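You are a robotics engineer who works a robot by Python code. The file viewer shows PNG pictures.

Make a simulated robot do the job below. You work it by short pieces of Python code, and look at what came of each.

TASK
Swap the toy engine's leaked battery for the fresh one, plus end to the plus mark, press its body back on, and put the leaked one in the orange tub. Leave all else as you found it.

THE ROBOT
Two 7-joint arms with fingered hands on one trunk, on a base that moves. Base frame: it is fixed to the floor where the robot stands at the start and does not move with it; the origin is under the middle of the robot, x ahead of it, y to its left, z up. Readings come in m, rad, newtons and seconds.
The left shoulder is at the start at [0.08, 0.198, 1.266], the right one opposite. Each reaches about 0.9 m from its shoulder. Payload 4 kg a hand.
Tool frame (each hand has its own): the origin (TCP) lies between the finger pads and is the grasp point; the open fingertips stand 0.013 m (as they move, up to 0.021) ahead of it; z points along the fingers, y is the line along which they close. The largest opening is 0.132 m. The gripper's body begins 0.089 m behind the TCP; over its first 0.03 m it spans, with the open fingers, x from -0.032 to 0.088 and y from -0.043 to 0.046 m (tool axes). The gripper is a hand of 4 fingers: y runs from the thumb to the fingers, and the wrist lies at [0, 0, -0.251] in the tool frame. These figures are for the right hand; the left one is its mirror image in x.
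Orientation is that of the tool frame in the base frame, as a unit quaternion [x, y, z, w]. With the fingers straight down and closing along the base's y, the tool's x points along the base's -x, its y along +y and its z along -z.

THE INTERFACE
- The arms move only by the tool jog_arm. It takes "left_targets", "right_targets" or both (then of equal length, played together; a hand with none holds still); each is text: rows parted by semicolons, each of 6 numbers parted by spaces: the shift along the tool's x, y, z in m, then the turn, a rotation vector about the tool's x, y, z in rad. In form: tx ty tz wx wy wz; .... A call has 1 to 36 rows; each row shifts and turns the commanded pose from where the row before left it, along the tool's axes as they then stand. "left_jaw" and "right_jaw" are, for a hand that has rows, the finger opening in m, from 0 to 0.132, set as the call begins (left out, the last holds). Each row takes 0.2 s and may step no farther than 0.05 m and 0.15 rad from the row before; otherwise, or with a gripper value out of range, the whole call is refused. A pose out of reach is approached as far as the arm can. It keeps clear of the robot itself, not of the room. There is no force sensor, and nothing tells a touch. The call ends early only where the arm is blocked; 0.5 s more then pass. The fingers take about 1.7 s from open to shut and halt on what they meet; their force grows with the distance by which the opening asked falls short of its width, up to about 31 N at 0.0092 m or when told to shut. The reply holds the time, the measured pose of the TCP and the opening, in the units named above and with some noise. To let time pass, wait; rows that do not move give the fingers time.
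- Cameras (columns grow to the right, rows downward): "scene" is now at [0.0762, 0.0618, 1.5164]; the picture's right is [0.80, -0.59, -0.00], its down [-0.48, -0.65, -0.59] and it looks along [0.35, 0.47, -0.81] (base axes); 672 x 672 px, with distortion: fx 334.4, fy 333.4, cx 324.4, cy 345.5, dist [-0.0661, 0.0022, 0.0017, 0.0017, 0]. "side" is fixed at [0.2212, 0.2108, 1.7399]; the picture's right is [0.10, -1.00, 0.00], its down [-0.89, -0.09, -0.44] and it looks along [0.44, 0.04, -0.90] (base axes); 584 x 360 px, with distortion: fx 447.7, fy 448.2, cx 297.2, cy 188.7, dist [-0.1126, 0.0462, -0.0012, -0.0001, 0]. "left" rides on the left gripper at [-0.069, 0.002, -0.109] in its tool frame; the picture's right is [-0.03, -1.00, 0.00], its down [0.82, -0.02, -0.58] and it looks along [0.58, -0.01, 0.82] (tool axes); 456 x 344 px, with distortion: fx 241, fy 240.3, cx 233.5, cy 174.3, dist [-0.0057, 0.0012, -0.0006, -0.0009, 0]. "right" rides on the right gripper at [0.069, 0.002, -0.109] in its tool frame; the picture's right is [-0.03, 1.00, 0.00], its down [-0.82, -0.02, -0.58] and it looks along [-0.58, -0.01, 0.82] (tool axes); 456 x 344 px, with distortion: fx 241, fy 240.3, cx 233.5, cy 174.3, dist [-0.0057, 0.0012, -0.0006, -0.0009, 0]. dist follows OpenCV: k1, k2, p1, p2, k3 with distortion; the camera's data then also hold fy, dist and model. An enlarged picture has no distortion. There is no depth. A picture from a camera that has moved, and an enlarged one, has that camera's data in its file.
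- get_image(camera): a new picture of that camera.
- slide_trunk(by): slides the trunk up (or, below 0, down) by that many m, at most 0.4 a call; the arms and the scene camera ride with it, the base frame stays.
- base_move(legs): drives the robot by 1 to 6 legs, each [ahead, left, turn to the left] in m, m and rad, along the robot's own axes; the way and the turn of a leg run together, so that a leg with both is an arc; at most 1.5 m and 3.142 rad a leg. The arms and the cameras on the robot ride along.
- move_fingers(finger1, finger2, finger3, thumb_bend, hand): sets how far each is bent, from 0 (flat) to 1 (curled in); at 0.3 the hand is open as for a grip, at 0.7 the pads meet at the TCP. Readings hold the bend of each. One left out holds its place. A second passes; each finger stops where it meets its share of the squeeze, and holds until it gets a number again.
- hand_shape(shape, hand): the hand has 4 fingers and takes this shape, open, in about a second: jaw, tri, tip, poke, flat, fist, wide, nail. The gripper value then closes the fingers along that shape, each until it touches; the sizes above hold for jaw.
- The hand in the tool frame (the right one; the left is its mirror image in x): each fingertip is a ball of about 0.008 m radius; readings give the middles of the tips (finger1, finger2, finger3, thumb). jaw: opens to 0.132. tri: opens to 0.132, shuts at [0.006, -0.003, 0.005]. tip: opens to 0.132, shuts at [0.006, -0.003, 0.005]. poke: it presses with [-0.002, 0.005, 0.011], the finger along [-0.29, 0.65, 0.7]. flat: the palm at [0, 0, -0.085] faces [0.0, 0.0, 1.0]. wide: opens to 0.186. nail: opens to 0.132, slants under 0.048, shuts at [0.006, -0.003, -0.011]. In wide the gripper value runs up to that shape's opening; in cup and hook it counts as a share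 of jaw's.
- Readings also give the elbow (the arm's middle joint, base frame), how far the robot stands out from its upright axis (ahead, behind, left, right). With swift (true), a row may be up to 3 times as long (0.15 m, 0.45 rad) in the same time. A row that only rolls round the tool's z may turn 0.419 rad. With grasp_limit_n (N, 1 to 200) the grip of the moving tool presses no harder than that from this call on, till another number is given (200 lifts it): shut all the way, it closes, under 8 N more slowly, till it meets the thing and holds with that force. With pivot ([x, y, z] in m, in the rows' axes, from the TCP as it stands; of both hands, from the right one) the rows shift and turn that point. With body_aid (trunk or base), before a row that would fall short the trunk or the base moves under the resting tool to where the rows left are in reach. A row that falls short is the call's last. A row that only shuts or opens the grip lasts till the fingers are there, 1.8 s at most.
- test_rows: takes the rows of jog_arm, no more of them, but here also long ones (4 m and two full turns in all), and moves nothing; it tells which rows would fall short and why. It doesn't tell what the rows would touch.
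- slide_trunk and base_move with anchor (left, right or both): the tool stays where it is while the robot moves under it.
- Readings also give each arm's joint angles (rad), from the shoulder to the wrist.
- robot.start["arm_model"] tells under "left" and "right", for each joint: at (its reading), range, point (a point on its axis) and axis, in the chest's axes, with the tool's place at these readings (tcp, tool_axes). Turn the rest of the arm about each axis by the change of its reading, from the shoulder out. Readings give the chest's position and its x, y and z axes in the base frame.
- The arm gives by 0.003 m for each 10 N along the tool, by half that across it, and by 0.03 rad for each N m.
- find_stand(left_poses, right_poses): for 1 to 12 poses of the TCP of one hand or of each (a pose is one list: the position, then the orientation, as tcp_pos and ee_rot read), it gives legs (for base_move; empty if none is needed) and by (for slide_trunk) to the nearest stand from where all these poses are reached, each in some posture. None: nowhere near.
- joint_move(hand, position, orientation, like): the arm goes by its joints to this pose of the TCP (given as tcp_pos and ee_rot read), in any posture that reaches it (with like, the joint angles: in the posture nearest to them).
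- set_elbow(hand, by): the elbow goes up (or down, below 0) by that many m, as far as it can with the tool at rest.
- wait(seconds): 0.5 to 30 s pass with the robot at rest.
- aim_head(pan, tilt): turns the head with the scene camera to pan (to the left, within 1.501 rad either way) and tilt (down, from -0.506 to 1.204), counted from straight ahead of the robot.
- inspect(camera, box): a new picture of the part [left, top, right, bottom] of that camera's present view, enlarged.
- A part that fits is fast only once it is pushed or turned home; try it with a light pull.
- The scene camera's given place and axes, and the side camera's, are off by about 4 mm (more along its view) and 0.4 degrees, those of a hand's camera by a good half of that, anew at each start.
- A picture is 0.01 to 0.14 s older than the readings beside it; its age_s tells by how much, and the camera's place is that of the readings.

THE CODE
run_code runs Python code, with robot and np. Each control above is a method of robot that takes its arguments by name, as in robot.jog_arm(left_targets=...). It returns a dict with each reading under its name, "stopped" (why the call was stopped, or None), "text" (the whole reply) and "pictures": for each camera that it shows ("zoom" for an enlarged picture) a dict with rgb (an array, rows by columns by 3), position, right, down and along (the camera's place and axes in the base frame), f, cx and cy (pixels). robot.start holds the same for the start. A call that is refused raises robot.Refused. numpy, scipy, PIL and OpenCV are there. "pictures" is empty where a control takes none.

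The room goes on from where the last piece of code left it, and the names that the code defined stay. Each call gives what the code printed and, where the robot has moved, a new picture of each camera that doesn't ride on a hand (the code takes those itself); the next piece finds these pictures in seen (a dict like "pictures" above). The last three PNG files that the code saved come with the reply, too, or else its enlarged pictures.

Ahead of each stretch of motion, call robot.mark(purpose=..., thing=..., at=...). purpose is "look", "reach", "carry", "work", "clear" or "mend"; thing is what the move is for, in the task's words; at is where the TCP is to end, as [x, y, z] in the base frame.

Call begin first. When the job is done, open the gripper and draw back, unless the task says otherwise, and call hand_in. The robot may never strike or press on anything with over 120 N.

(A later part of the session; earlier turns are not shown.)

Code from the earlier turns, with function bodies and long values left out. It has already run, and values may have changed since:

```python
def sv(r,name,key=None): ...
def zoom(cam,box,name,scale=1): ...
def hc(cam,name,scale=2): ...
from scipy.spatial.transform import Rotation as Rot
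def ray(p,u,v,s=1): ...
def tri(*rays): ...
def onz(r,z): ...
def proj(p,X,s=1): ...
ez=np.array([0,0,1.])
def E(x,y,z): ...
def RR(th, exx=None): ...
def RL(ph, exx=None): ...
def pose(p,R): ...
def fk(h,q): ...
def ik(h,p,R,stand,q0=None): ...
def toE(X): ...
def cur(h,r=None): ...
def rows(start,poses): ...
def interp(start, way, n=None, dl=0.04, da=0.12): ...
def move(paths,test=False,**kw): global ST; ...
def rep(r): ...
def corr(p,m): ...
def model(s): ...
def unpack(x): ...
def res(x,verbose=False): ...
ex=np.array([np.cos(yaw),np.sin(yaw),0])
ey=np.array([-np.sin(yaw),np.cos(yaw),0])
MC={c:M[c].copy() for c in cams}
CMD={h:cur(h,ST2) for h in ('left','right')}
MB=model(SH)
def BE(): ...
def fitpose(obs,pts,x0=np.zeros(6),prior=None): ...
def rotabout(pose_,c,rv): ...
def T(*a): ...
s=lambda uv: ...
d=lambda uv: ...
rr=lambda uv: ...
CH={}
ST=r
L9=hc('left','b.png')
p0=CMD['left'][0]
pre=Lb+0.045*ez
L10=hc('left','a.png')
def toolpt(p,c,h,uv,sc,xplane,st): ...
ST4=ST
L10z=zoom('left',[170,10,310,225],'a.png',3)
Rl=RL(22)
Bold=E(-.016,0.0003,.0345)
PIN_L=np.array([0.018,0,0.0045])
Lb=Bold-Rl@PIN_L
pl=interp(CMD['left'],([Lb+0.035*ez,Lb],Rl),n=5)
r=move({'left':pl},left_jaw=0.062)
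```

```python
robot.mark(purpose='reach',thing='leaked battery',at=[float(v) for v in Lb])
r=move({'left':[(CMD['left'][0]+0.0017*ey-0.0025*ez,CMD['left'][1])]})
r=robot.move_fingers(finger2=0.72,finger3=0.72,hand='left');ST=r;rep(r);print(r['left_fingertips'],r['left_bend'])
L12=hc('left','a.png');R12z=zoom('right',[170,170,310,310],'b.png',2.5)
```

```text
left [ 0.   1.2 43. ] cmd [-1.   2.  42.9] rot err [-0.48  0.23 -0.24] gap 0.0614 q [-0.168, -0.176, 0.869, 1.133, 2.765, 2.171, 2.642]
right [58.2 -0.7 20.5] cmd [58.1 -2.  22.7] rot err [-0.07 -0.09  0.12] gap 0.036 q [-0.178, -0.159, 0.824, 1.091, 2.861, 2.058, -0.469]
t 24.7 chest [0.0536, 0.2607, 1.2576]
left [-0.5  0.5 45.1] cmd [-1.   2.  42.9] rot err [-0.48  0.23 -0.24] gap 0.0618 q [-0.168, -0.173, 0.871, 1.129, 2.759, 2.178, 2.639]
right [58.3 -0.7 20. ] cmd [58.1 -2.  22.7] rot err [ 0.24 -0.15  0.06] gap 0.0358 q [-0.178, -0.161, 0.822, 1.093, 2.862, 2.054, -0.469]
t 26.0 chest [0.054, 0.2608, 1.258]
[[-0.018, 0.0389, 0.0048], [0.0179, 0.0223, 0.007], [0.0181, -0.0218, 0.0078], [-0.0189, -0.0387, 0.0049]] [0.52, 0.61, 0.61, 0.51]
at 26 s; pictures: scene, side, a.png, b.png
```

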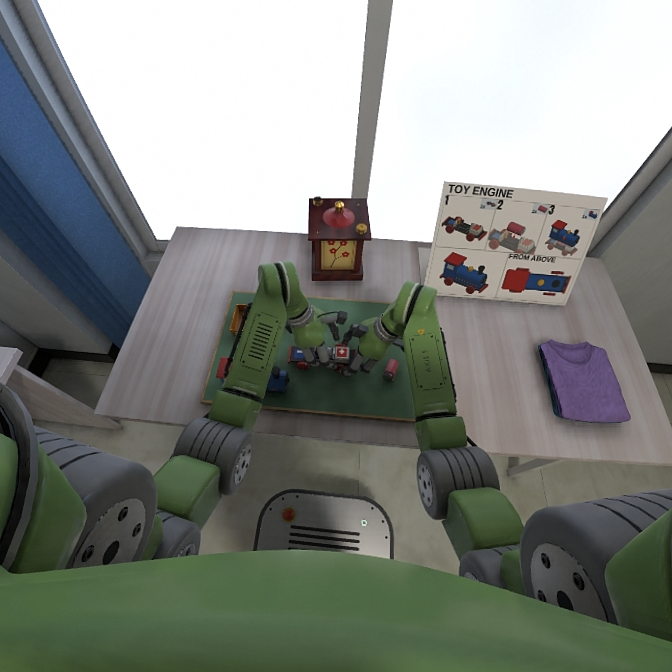

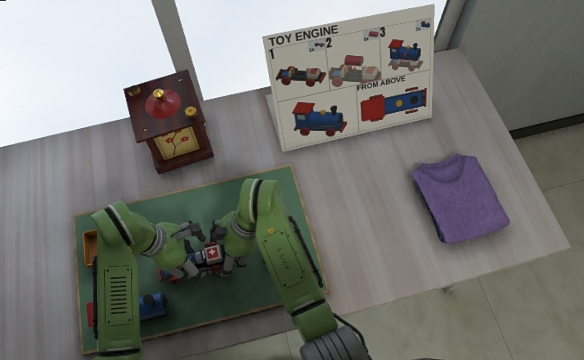

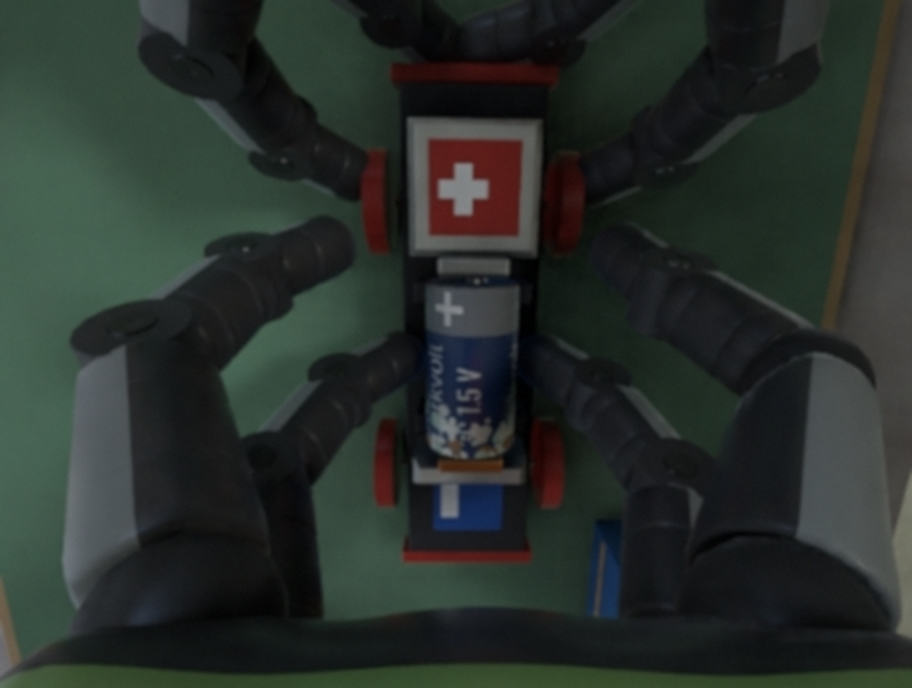

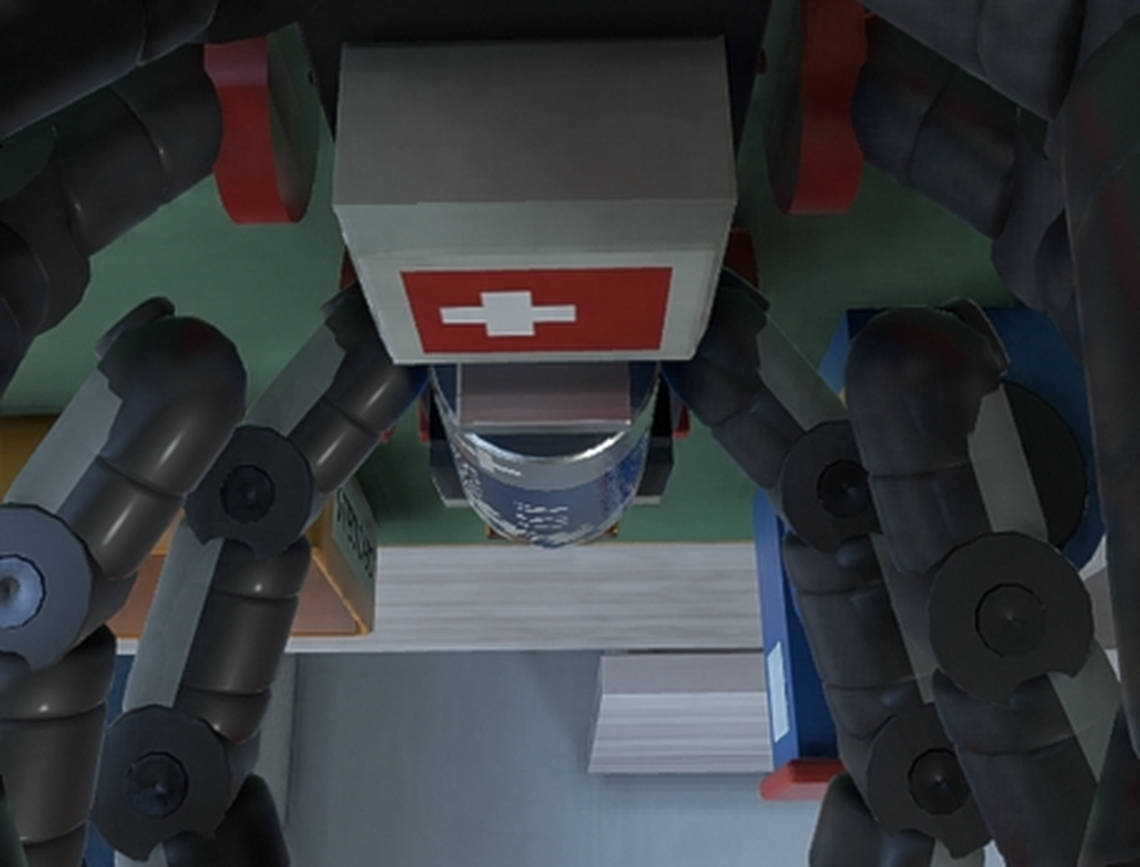

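```python
robot.mark(purpose='work',thing='leaked battery',at=[float(v) for v in Lb+0.04*ez])
r=move({'left':[(CMD['left'][0]+0.002*ez,CMD['left'][1]),(CMD['left'][0]+0.0038*ez,CMD['left'][1])]})
print(r['left_fingertips'],r['left_bend'])
R13z=zoom('right',[170,170,310,310],'b.png',2.5)
```

```text
left [-0.   0.9 47.8] cmd [-1.   2.  46.7] rot err [-0.46  0.21 -0.3 ] gap 0.0618 q [-0.168, -0.178, 0.878, 1.124, 2.765, 2.171, 2.642]
right [58.5  0.6 23.3] cmd [58.1 -2.  22.7] rot err [ 0.2  -0.04  0.16] gap 0.0358 q [-0.176, -0.157, 0.817, 1.089, 2.868, 2.046, -0.468]
t 26.8 chest [0.0533, 0.2607, 1.2617]
[[-0.018, 0.0389, 0.0048], [0.0182, 0.0211, 0.0075], [0.0181, -0.0209, 0.0078], [-0.0189, -0.0387, 0.0049]] [0.52, 0.61, 0.61, 0.51]
at 27 s; pictures: scene, side, b.png
```

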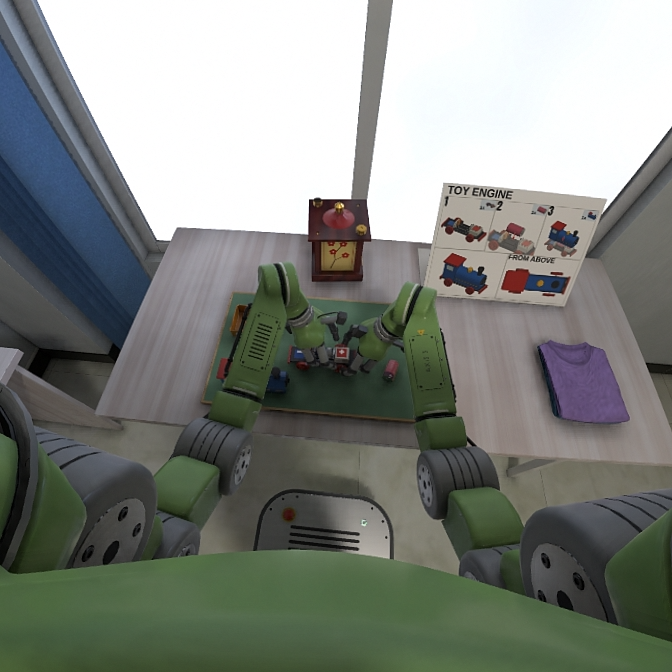

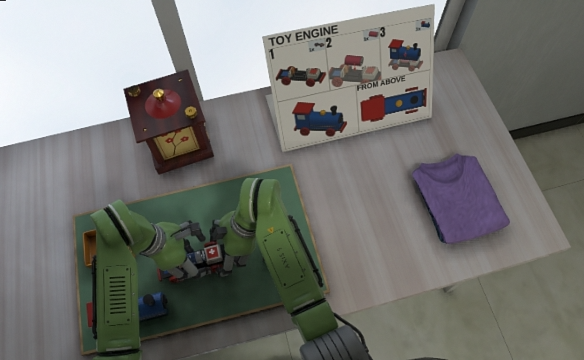

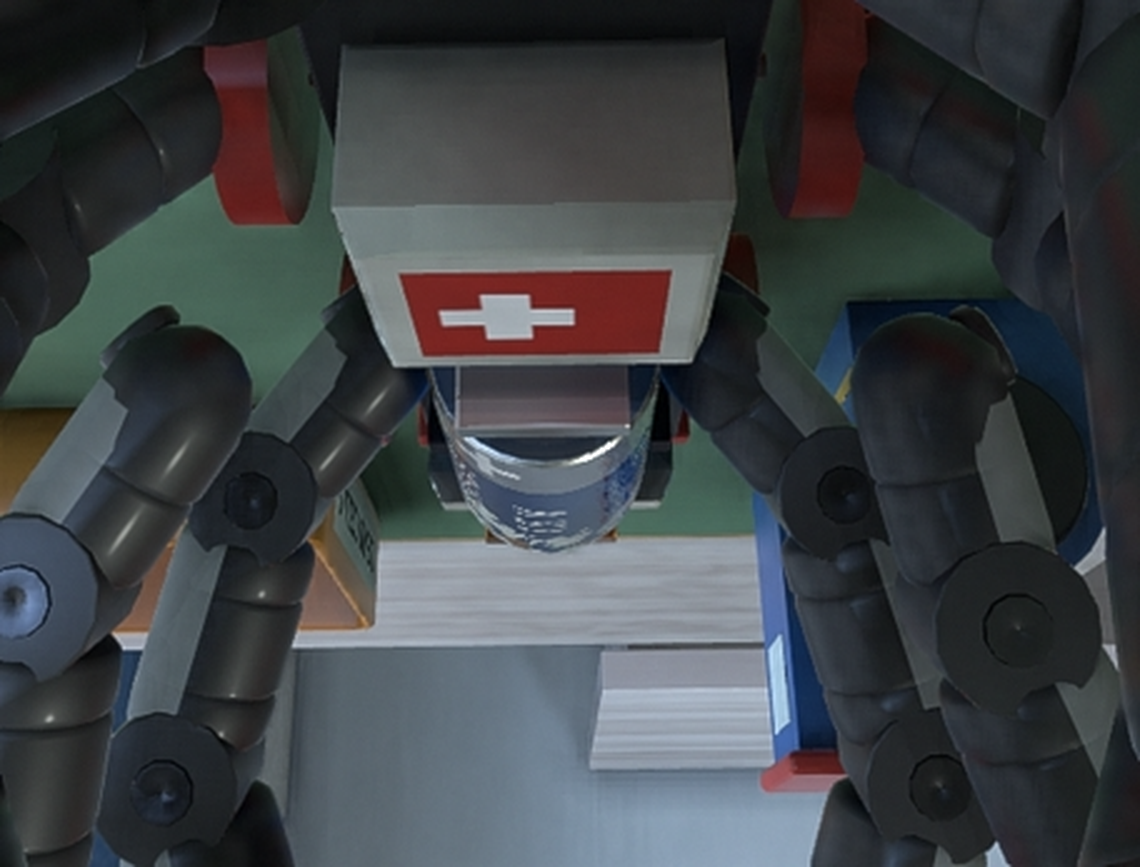

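```python
p0,Rl=CMD['left']
pl=[(p0+z*ez,Rl) for z in (0.002,0.005,0.009,0.014,0.020)]
r=move({'left':pl,'right':[(CMD['right'][0]-0.0005*ez,CMD['right'][1])]})
print(r['left_fingertips'],r['left_bend'])
L14=hc('left','a.png');R14z=zoom('right',[170,170,310,310],'b.png',2.5);S18=zoom('scene',[290,330,360,390],'c.png',1.6)
```

```text
left [-0.9 -2.1 64. ] cmd [-1.   2.  66.7] rot err [-0.37  0.03 -0.12] gap 0.0619 q [-0.169, -0.192, 0.918, 1.14, 2.733, 2.232, 2.621]
right [56.1  0.2 22.8] cmd [58.1 -2.  22.2] rot err [0.12 0.31 0.27] gap 0.0355 q [-0.178, -0.155, 0.817, 1.089, 2.873, 2.049, -0.471]
t 28.2 chest [0.0532, 0.2607, 1.2617]
[[-0.018, 0.0389, 0.0048], [0.0179, 0.0198, 0.0073], [0.0181, -0.018, 0.0066], [-0.0189, -0.0387, 0.0049]] [0.52, 0.62, 0.63, 0.51]
at 28 s; pictures: scene, side, a.png, b.png, c.png
```

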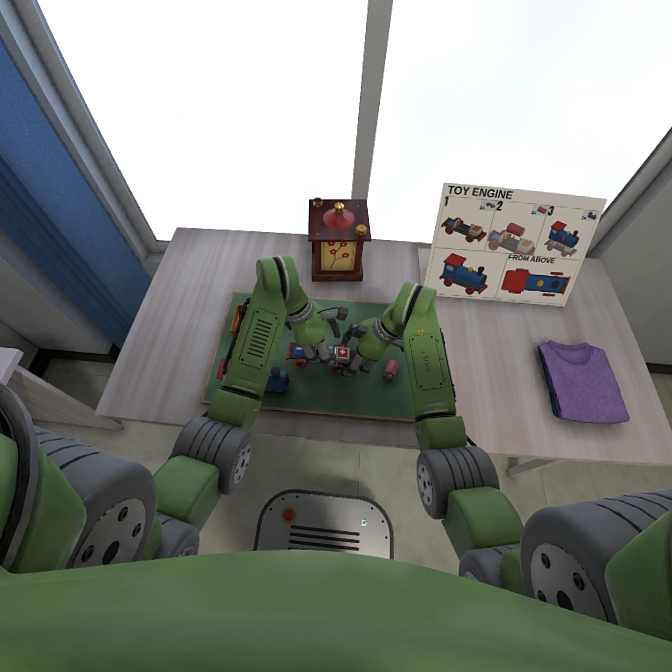

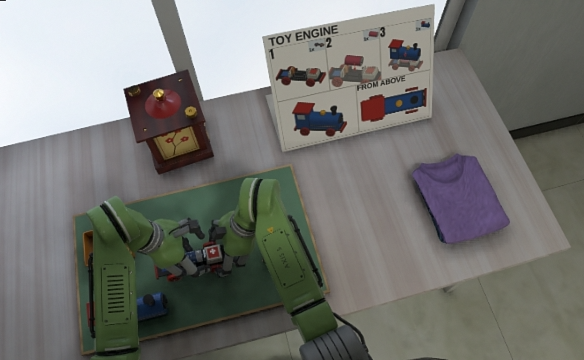

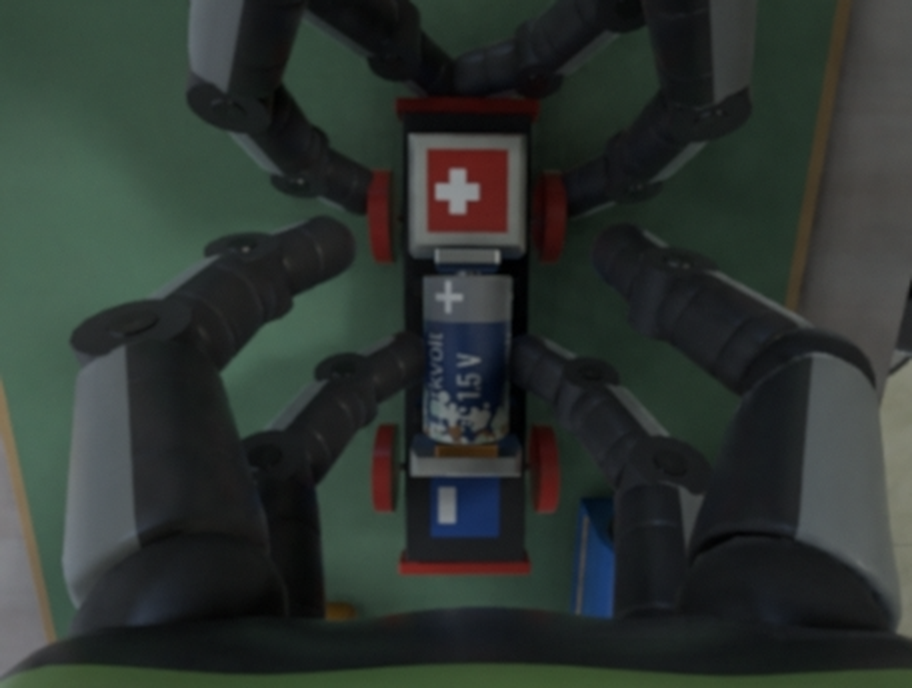

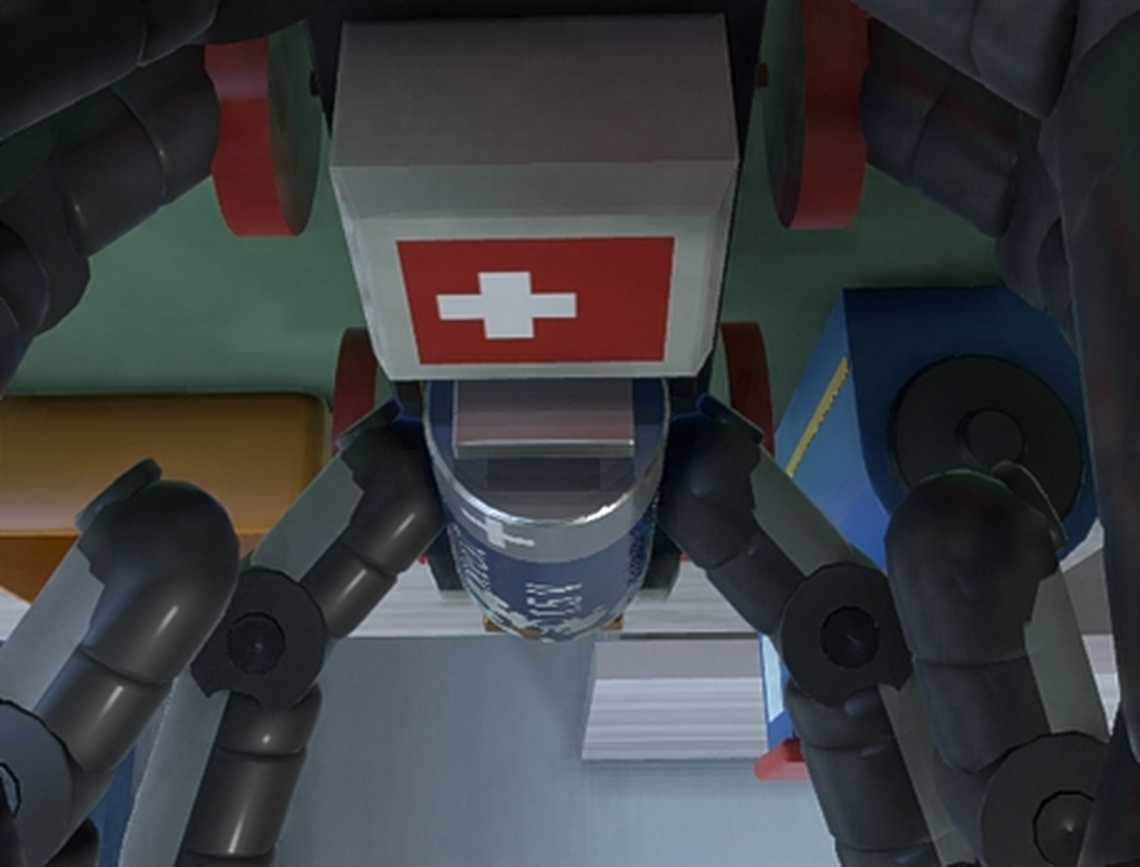

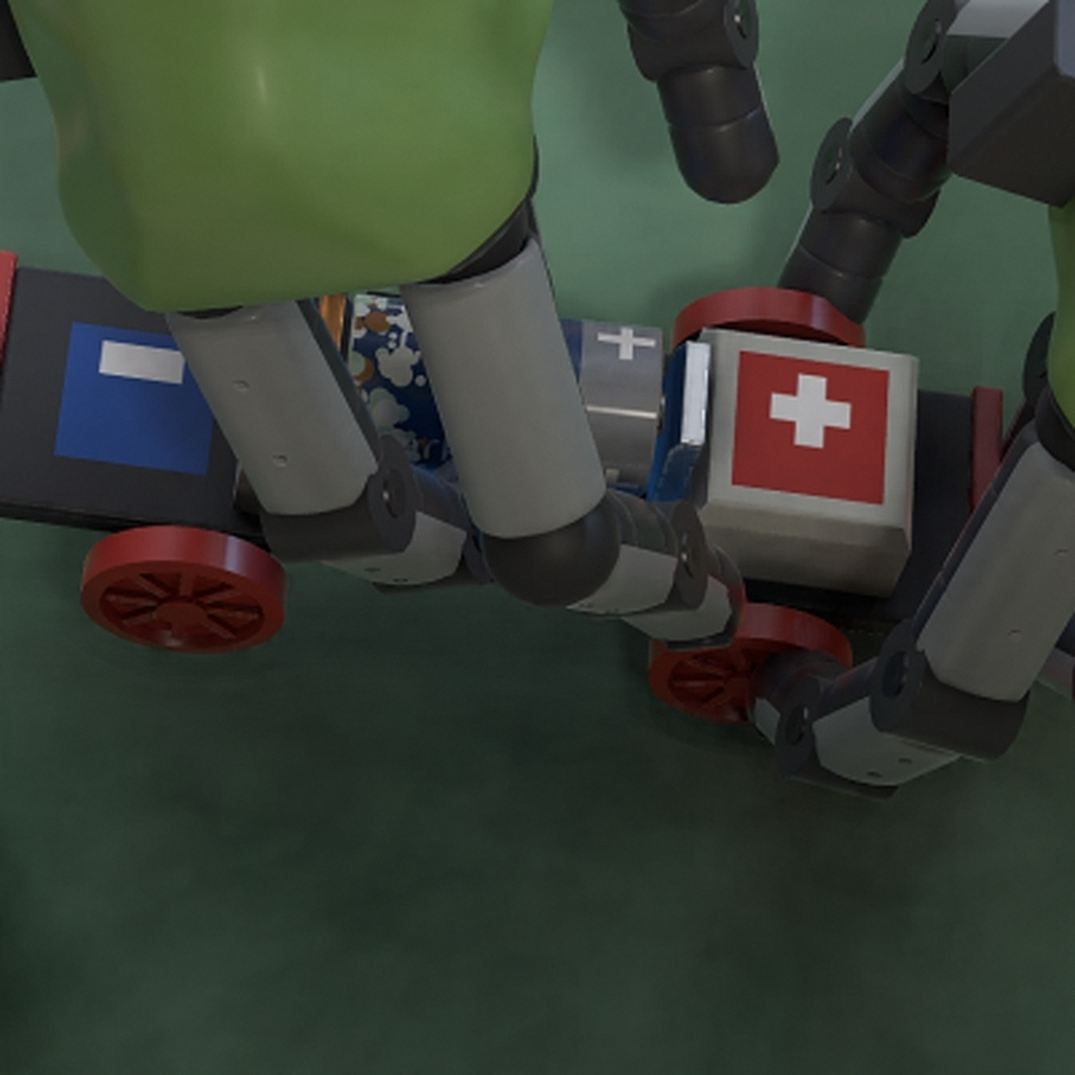

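```python
D10=zoom('side',[152,226,238,290],'a.png',2)
L14z=zoom('left',[160,40,320,300],'b.png',3)
R14=hc('right','c.png')
# chassis model: undo the 1.3 deg pitch seen when it was measured
MCH={'red FF':(46.3,12.0,44.4),'red NF':(46.3,-12.0,44.4),'red FR':(22.2,12,43.7),'red NR':(22.2,-12,43.7),'hub rear':(-58.1,-32.7,14.6),'blue FR':(-82.4,12.3,20),'blue NR':(-82.4,-12.3,20),'block bot NF':(52.2,-17.2,23.5),'block bot FF':(52.2,17.2,23.5)}
ob=[(S18,1.6,'scene',k,v) for k,v in {'red FF':(889,369),'red NF':(883,503),'red FR':(738,351),'red NR':(732,484),'hub rear':(182,613),'blue FR':(72,322),'blue NR':(55,454),'block bot NF':(892,595)}.items()]
ob+=[(R14z,2.5,'right',k,v) for k,v in {'red FF':(397,241),'red NF':(674,237),'red FR':(419,365),'red NR':(665,360),'block bot NF':(724,15),'block bot FF':(343,20)}.items()]
xc=fitpose(ob,MCH)
```

```text
pose mm/deg [-3.71 -1.12  9.   -0.21  8.62  0.18] res [ 0.4  0.6  0.   0.6  0.4  0.1 -0.2  0.3  0.5 -0.5 -0.1  0.1 -0.6  0.5
 -0.3  0.8 -0.4  0.6 -0.1  0.6 -0.4  0.2 -0.6  0.4 -0.4 -0.3 -0.  -0.3]
at 28 s; pictures: a.png, b.png, c.png
```

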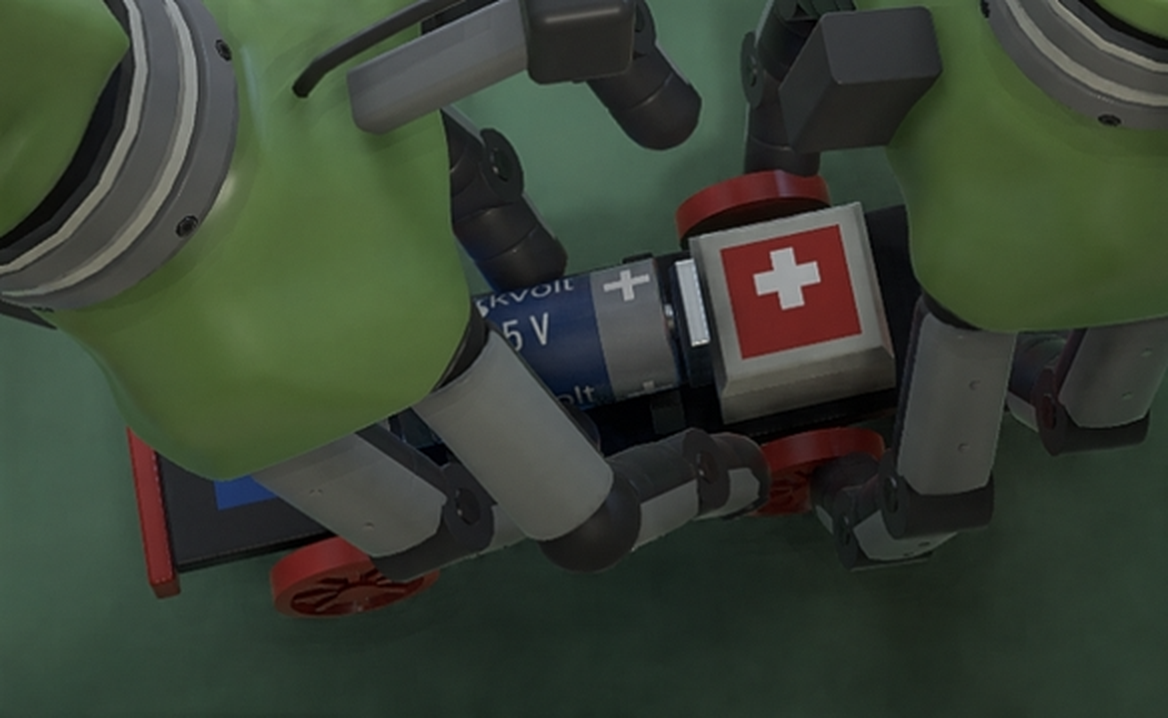

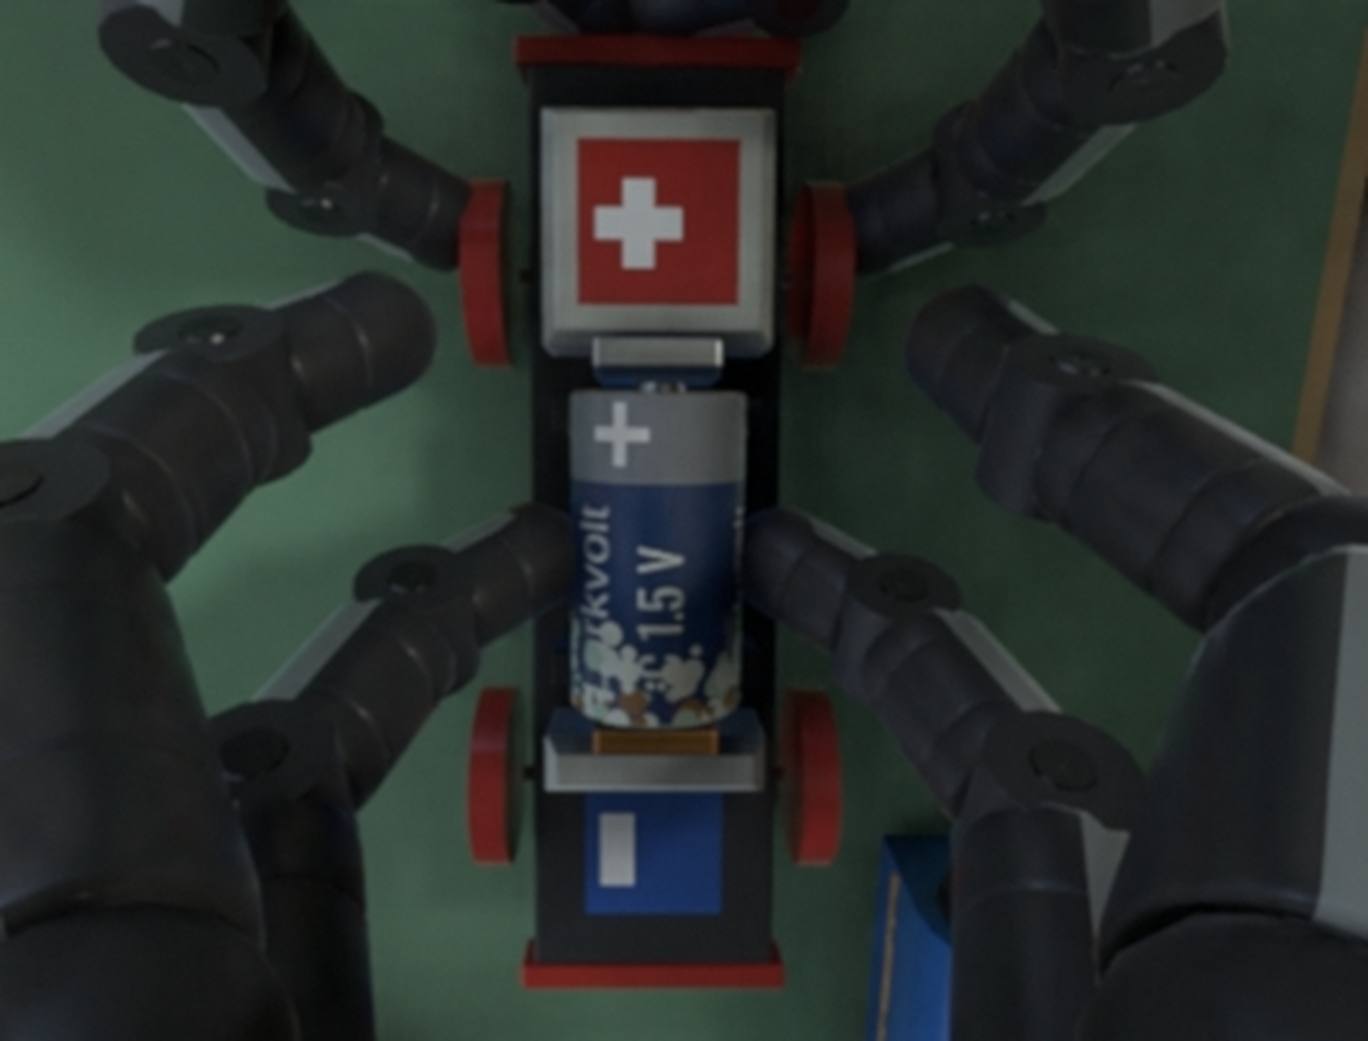

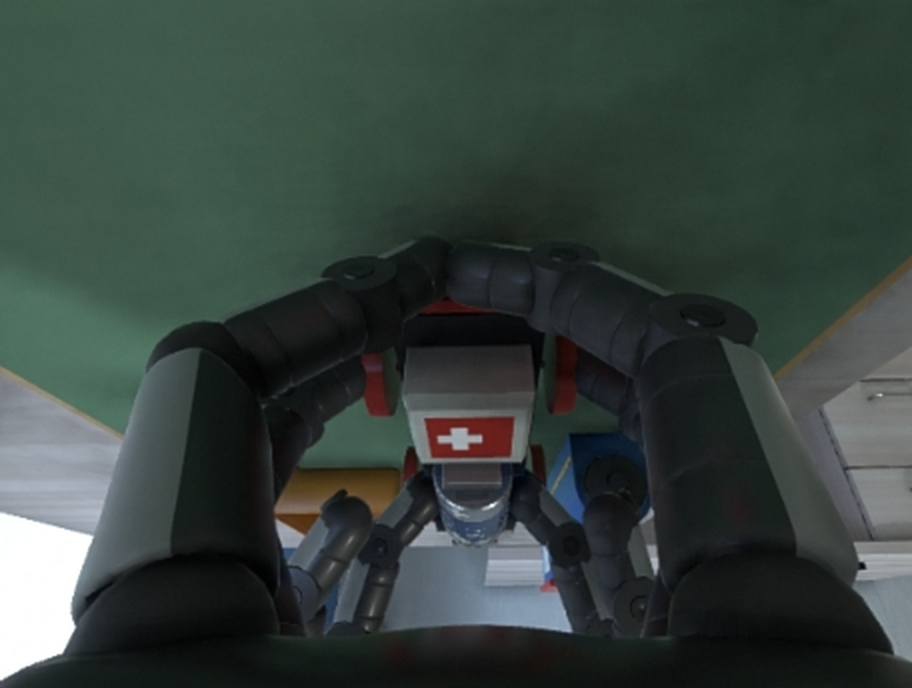

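```python
TH2=39
def Rhold2(dx=0,dy=0,th=TH2):
    R_=RR(th);return E(.0587+dx,dy,.016)-R_@np.array([0.018,0,0.005]),R_
p2,R2_=Rhold2(-0.002,0);print(toE(p2),toE(p2+R2_@np.array([-.018,0,.005])))
p0,Rl=CMD['left']
pl=[(p0-0.016*ez,Rl)]
pr=interp(CMD['right'],([p2+0.006*ez+0.006*ex,p2],R2_),n=4)
t=move({'left':pl,'right':pr},test=True);print(t['text'])
```

```text
[45.9  0.  31.2] [28.7  0.  38.7]
right hand would fall short: row 2, 3, 4 (row 2: joint 5 at its end (1 is at the shoulder); short by 0.003 m and 0.052 rad; another posture of the arm reaches the last pose; with body_aid the robot looks for a place from which the rows are in reach)
left fingertips at the last pose, as now bent (base frame): [[0.538, 0.456, 0.805], [0.508, 0.48, 0.789], [0.473, 0.466, 0.789], [0.465, 0.427, 0.805]]
right fingertips at the last pose, as now bent (base frame): [[0.517, 0.402, 0.773], [0.473, 0.42, 0.789], [0.541, 0.446, 0.789], [0.527, 0.407, 0.77]]
at 28 s; pictures: scene, side
```

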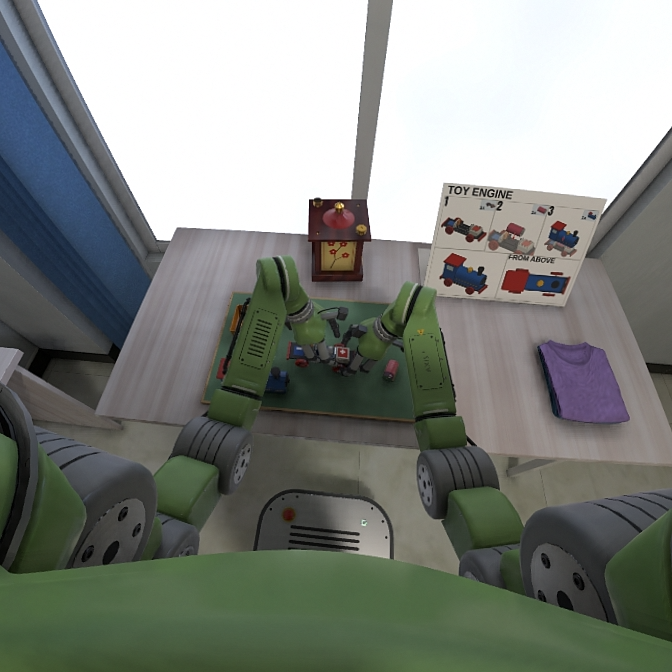

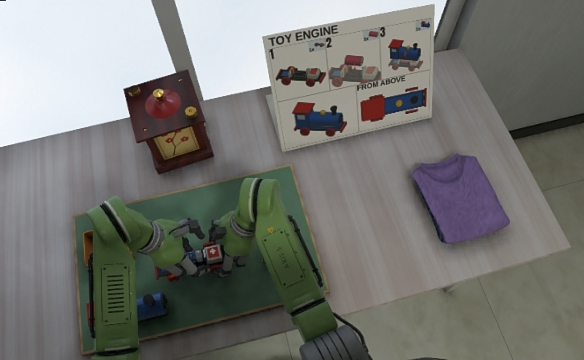

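```python
qR=np.array(ST['right_joint angles']);qL=np.array(ST['left_joint angles'])
for cz in (1.262,1.22,1.18,1.14,1.10):
    st=(0.0535,0.2607,0.351,cz);line=[]
    for th in (24,28,31,35,39):
        q,e=ik('right',*Rhold2(-.002,0,th),st,qR);line.append((th,round(e,2),np.round(q[4],2)))
    print(cz,line,np.round(q,2))
    print('   left',[(np.round(ik('left',p,R,st,qL)[1],2)) for p,R in [(CMD['left'][0],Rl),(E(-.02,0,.12),Rl),(E(-.155,-.075,.03),RL(15)),(E(-.155,-.075,.11),RL(15)),(E(-.2,.085,.09),RL(15))]])
```

```text
1.262 [(24, np.float64(0.0), np.float64(2.82)), (28, np.float64(0.0), np.float64(2.86)), (31, np.float64(0.95), np.float64(2.86)), (35, np.float64(2.57), np.float64(2.86)), (39, np.float64(4.13), np.float64(2.86))] [-0.1   0.35 -0.21  1.77  2.86  2.36 -0.62]
   left [np.float64(0.0), np.float64(0.0), np.float64(0.0), np.float64(0.0), np.float64(0.0)]
1.22 [(24, np.float64(0.0), np.float64(2.71)), (28, np.float64(0.0), np.float64(2.81)), (31, np.float64(0.0), np.float64(2.86)), (35, np.float64(0.74), np.float64(2.86)), (39, np.float64(2.31), np.float64(2.86))] [-0.09  0.36 -0.21  1.85  2.86  2.44 -0.62]
   left [np.float64(0.0), np.float64(0.0), np.float64(0.0), np.float64(0.0), np.float64(0.0)]
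1.18 [(24, np.float64(0.0), np.float64(2.59)), (28, np.float64(0.0), np.float64(2.7)), (31, np.float64(0.0), np.float64(2.78)), (35, np.float64(0.0), np.float64(2.86)), (39, np.float64(0.64), np.float64(2.86))] [-0.08  0.38 -0.21  1.91  2.86  2.52 -0.62]
   left [np.float64(0.0), np.float64(0.0), np.float64(0.0), np.float64(1.14), np.float64(0.0)]
1.14 [(24, np.float64(0.0), np.float64(2.42)), (28, np.float64(0.0), np.float64(2.55)), (31, np.float64(0.0), np.float64(2.65)), (35, np.float64(0.0), np.float64(2.77)), (39, np.float64(0.0), np.float64(2.86))] [-0.07  0.05  0.52  1.55  2.86  2.55 -0.61]
   left [np.float64(0.0), np.float64(0.0), np.float64(0.0), np.float64(4.0), np.float64(0.0)]
1.1 [(24, np.float64(0.0), np.float64(2.31)), (28, np.float64(0.0), np.float64(2.4)), (31, np.float64(0.0), np.float64(2.46)), (35, np.float64(0.0), np.float64(2.61)), (39, np.float64(0.0), np.float64(2.76))] [-0.07  0.03  0.67  1.5   2.76  2.7  -0.68]
   left [np.float64(0.0), np.float64(1.14), np.float64(1.14), np.float64(6.79), np.float64(0.0)]
at 28 s; pictures: none, as the robot has not moved
```

```python
p0,Rl=CMD['left']
robot.mark(purpose='mend',thing="toy engine's chassis",at=[float(v) for v in Rhold2(0,0,35)[0]])
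r=move({'left':[(p0-0.008*ez,Rl),(p0-0.0155*ez,Rl)],'right':[(CMD['right'][0]-0.001*ez,CMD['right'][1])]})
r=move({'right':[CMD['right']]},right_jaw=0.076)
print(r['left_fingertips'],r['right_fingertips'])
r=robot.slide_trunk(by=-0.08,anchor='both');ST=r;rep(r);print(r['stopped'])
L15=hc('left','a.png');R15=hc('right','b.png');S19=zoom('scene',[285,335,375,405],'c.png',1.6)
```

```text
left [-1.1  0.2 53. ] cmd [-1.   2.  51.2] rot err [-0.37  0.03 -0.12] gap 0.0619 q [-0.168, -0.183, 0.888, 1.136, 2.752, 2.196, 2.632]
right [57.9  0.3 19.5] cmd [58.1 -2.  21.2] rot err [-0.06 -0.5   0.12] gap 0.0354 q [-0.183, -0.157, 0.813, 1.086, 2.862, 2.04, -0.463]
t 29.1 chest [0.0533, 0.2607, 1.2617]
left [-1.   0.  52.2] cmd [-1.   2.  51.2] rot err [-0.34  0.19 -0.11] gap 0.0619 q [-0.166, -0.185, 0.887, 1.136, 2.754, 2.192, 2.634]
right [57.7 -1.1 19.9] cmd [58.1 -2.  21.2] rot err [-0.05 -0.08  0.21] gap 0.0793 q [-0.18, -0.157, 0.815, 1.087, 2.866, 2.046, -0.466]
t 30.4 chest [0.053, 0.2606, 1.2617]
[[-0.018, 0.0389, 0.0048], [0.0179, 0.0197, 0.0069], [0.0181, -0.018, 0.0066], [-0.0189, -0.0387, 0.0049]] [[0.018, 0.0481, 0.0045], [-0.0174, 0.0464, 0.0054], [-0.0183, -0.0459, 0.0051], [0.0195, -0.0465, 0.005]]
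left [-0.9  0.5 51.9] cmd [-1.   2.  51.2] rot err [-0.42  0.1  -0.2 ] gap 0.0619 q [-0.168, -0.182, 0.988, 1.182, 2.606, 2.435, 2.531]
right [57.8 -0.8 20. ] cmd [58.1 -2.  21.2] rot err [-0.05 -0.08  0.21] gap 0.0764 q [-0.18, -0.134, 0.834, 1.225, 2.717, 2.309, -0.553]
t 33.8 chest [0.0541, 0.2604, 1.2027]
None
at 34 s; pictures: scene, side, a.png, b.png, c.png
```

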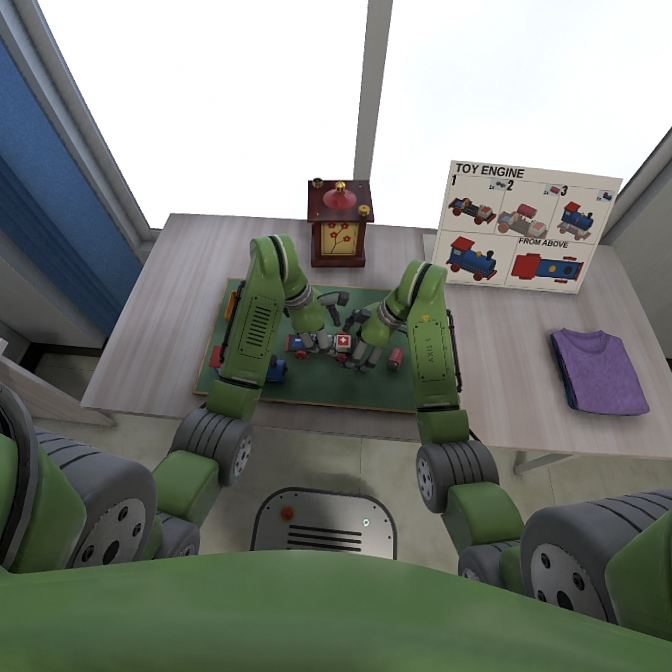

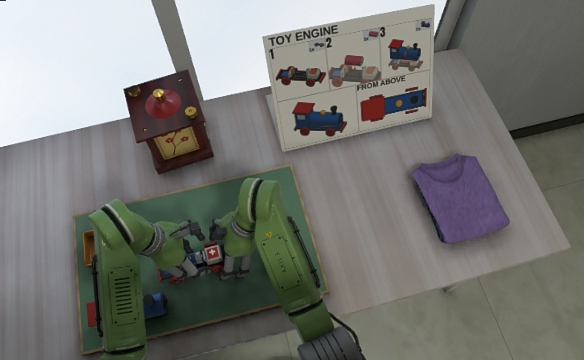

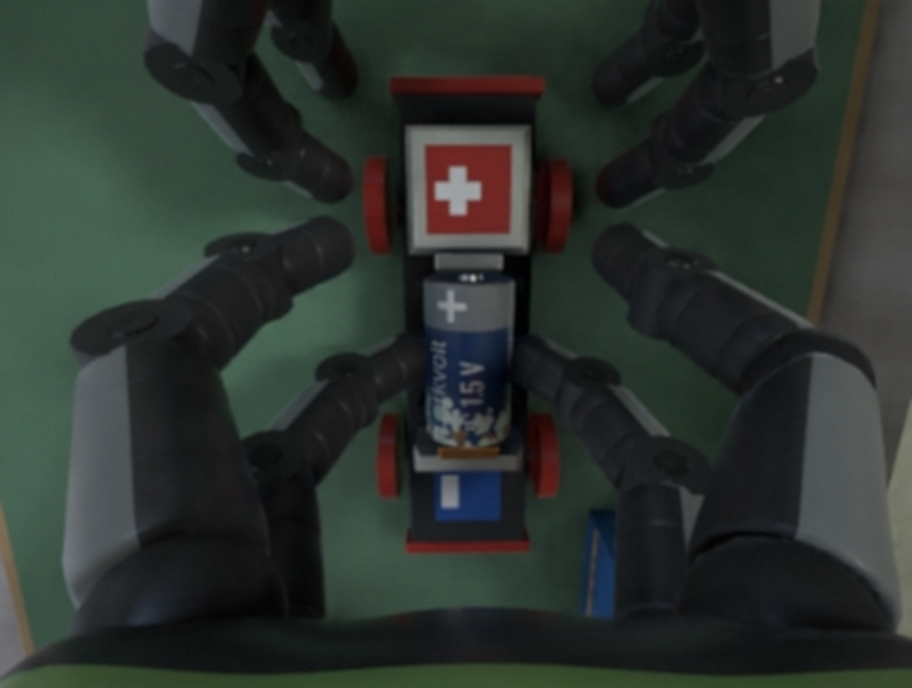

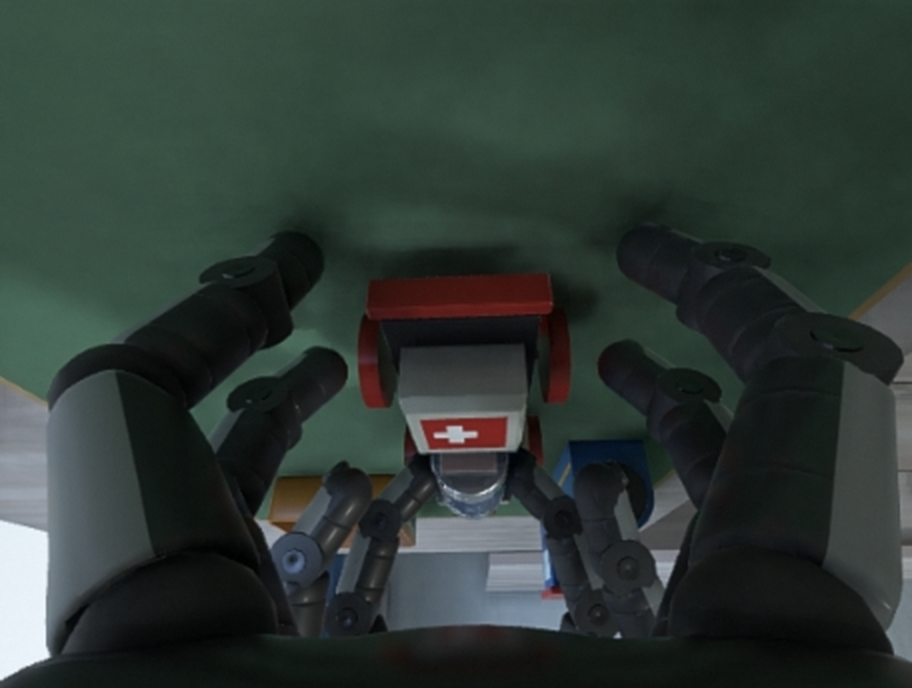

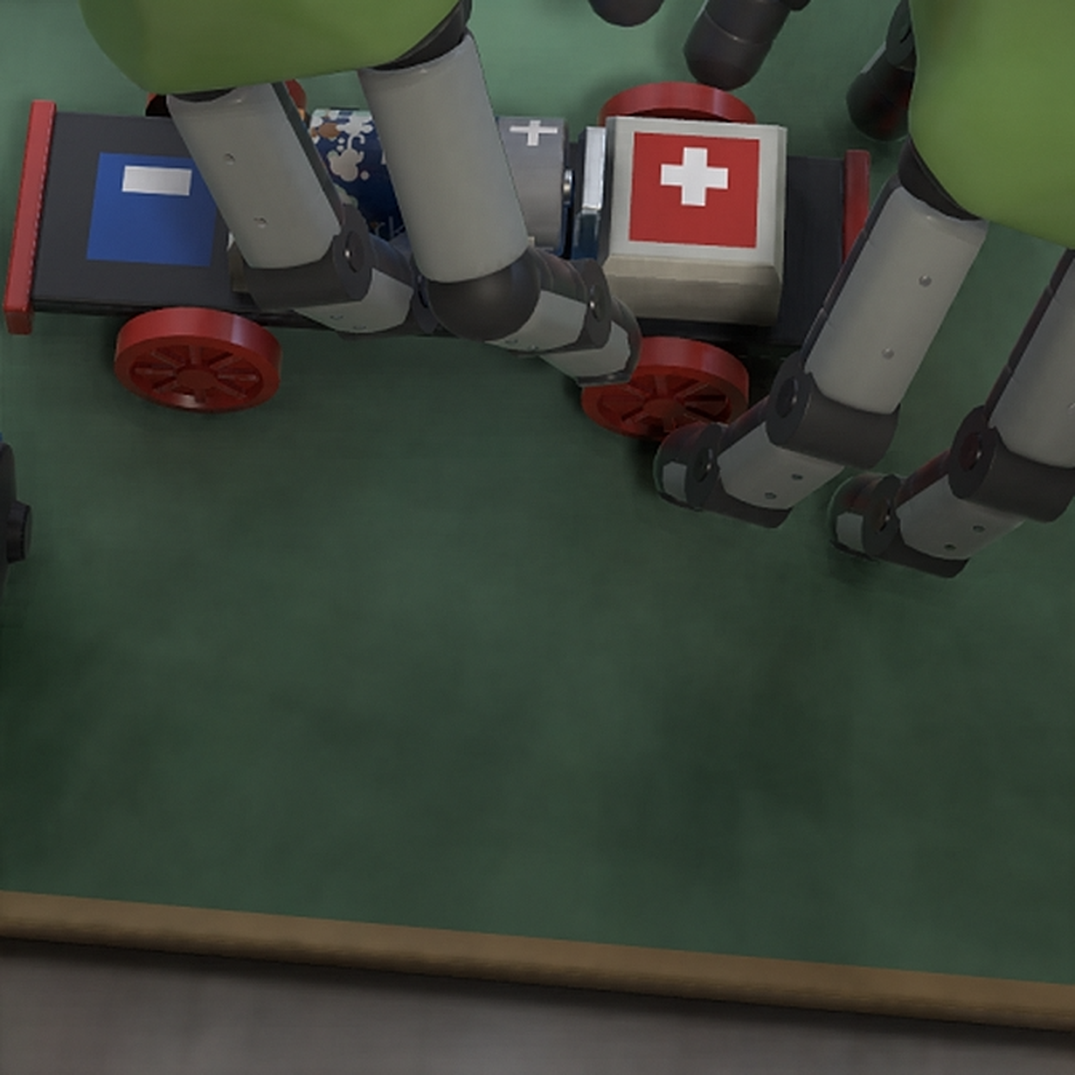

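```python
R15z=zoom('right',[165,120,305,270],'a.png',3)
MCH.update({'hub front':(32.7,-32.7,14.8)})
for k in ['buf near top front','buf far top front','buf near bot front','buf far bot front']: MCH[k]=MB[k]
ob=[(S19,1.6,'scene',k,v) for k,v in {'red FF':(760,140),'red NF':(756,248),'red FR':(634,133),'red NR':(628,241),'hub rear':(196,379),'hub front':(664,411),'blue FR':(101,152),'blue NR':(87,260),'block bot NF':(776,326),'buf far top front':(869,152)}.items()]
ob+=[(R15,2,'right',k,v) for k,v in {'red FF':(419,420),'red NF':(508,417),'block bot NF':(523,344),'block bot FF':(401,348),'buf far top front':(366,313),'buf near top front':(554,306),'buf far bot front':(370,281),'buf near bot front':(548,274)}.items()]
ob+=[(L15,2,'left',k,v) for k,v in {'red FF':(425,144),'red NF':(512,145),'red FR':(428,233),'red NR':(510,234)}.items()]
xc=fitpose(ob,MCH)
for th in (35,33):
    p2,R2_=Rhold2(-0.002,0.000,th);print(toE(p2),toE(p2+R2_@np.array([-.018,0,.005])))
    pr=interp(CMD['right'],([p2+0.002*ez+0.008*ex,p2],R2_),n=3)
    t=move({'right':pr},test=True);print(t['text'])
```

```text
pose mm/deg [-0.17  1.08 -1.49  1.12 -0.24  0.66] res [-0.5 -0.8 -0.9 -0.5 -0.5 -0.8 -0.8 -0.5  0.4 -0.5  0.6 -0.5 -0.3  0.2
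 -0.6  0.4 -0.3 -0.5  1.5  0.5  0.6  1.1  0.5  0.9  0.1 -0.4  0.2 -0.
 -0.  -3.1 -0.3 -3.4 -0.5 -1.4  0.3 -1.6  0.3 -0.6  0.9 -0.4 -0.3  0.4
  0.6  0.4]
[44.8  0.  30.4] [27.2  0.  36.6]
every row is in reach
right fingertips at the last pose, as now bent (base frame): [[0.473, 0.391, 0.766], [0.462, 0.418, 0.787], [0.548, 0.451, 0.787], [0.559, 0.423, 0.766]]
[44.3  0.  30. ] [26.5  0.  35.6]
every row is in reach
right fingertips at the last pose, as now bent (base frame): [[0.473, 0.391, 0.766], [0.462, 0.419, 0.786], [0.548, 0.452, 0.786], [0.559, 0.423, 0.766]]
at 34 s; pictures: scene, side, a.png
```

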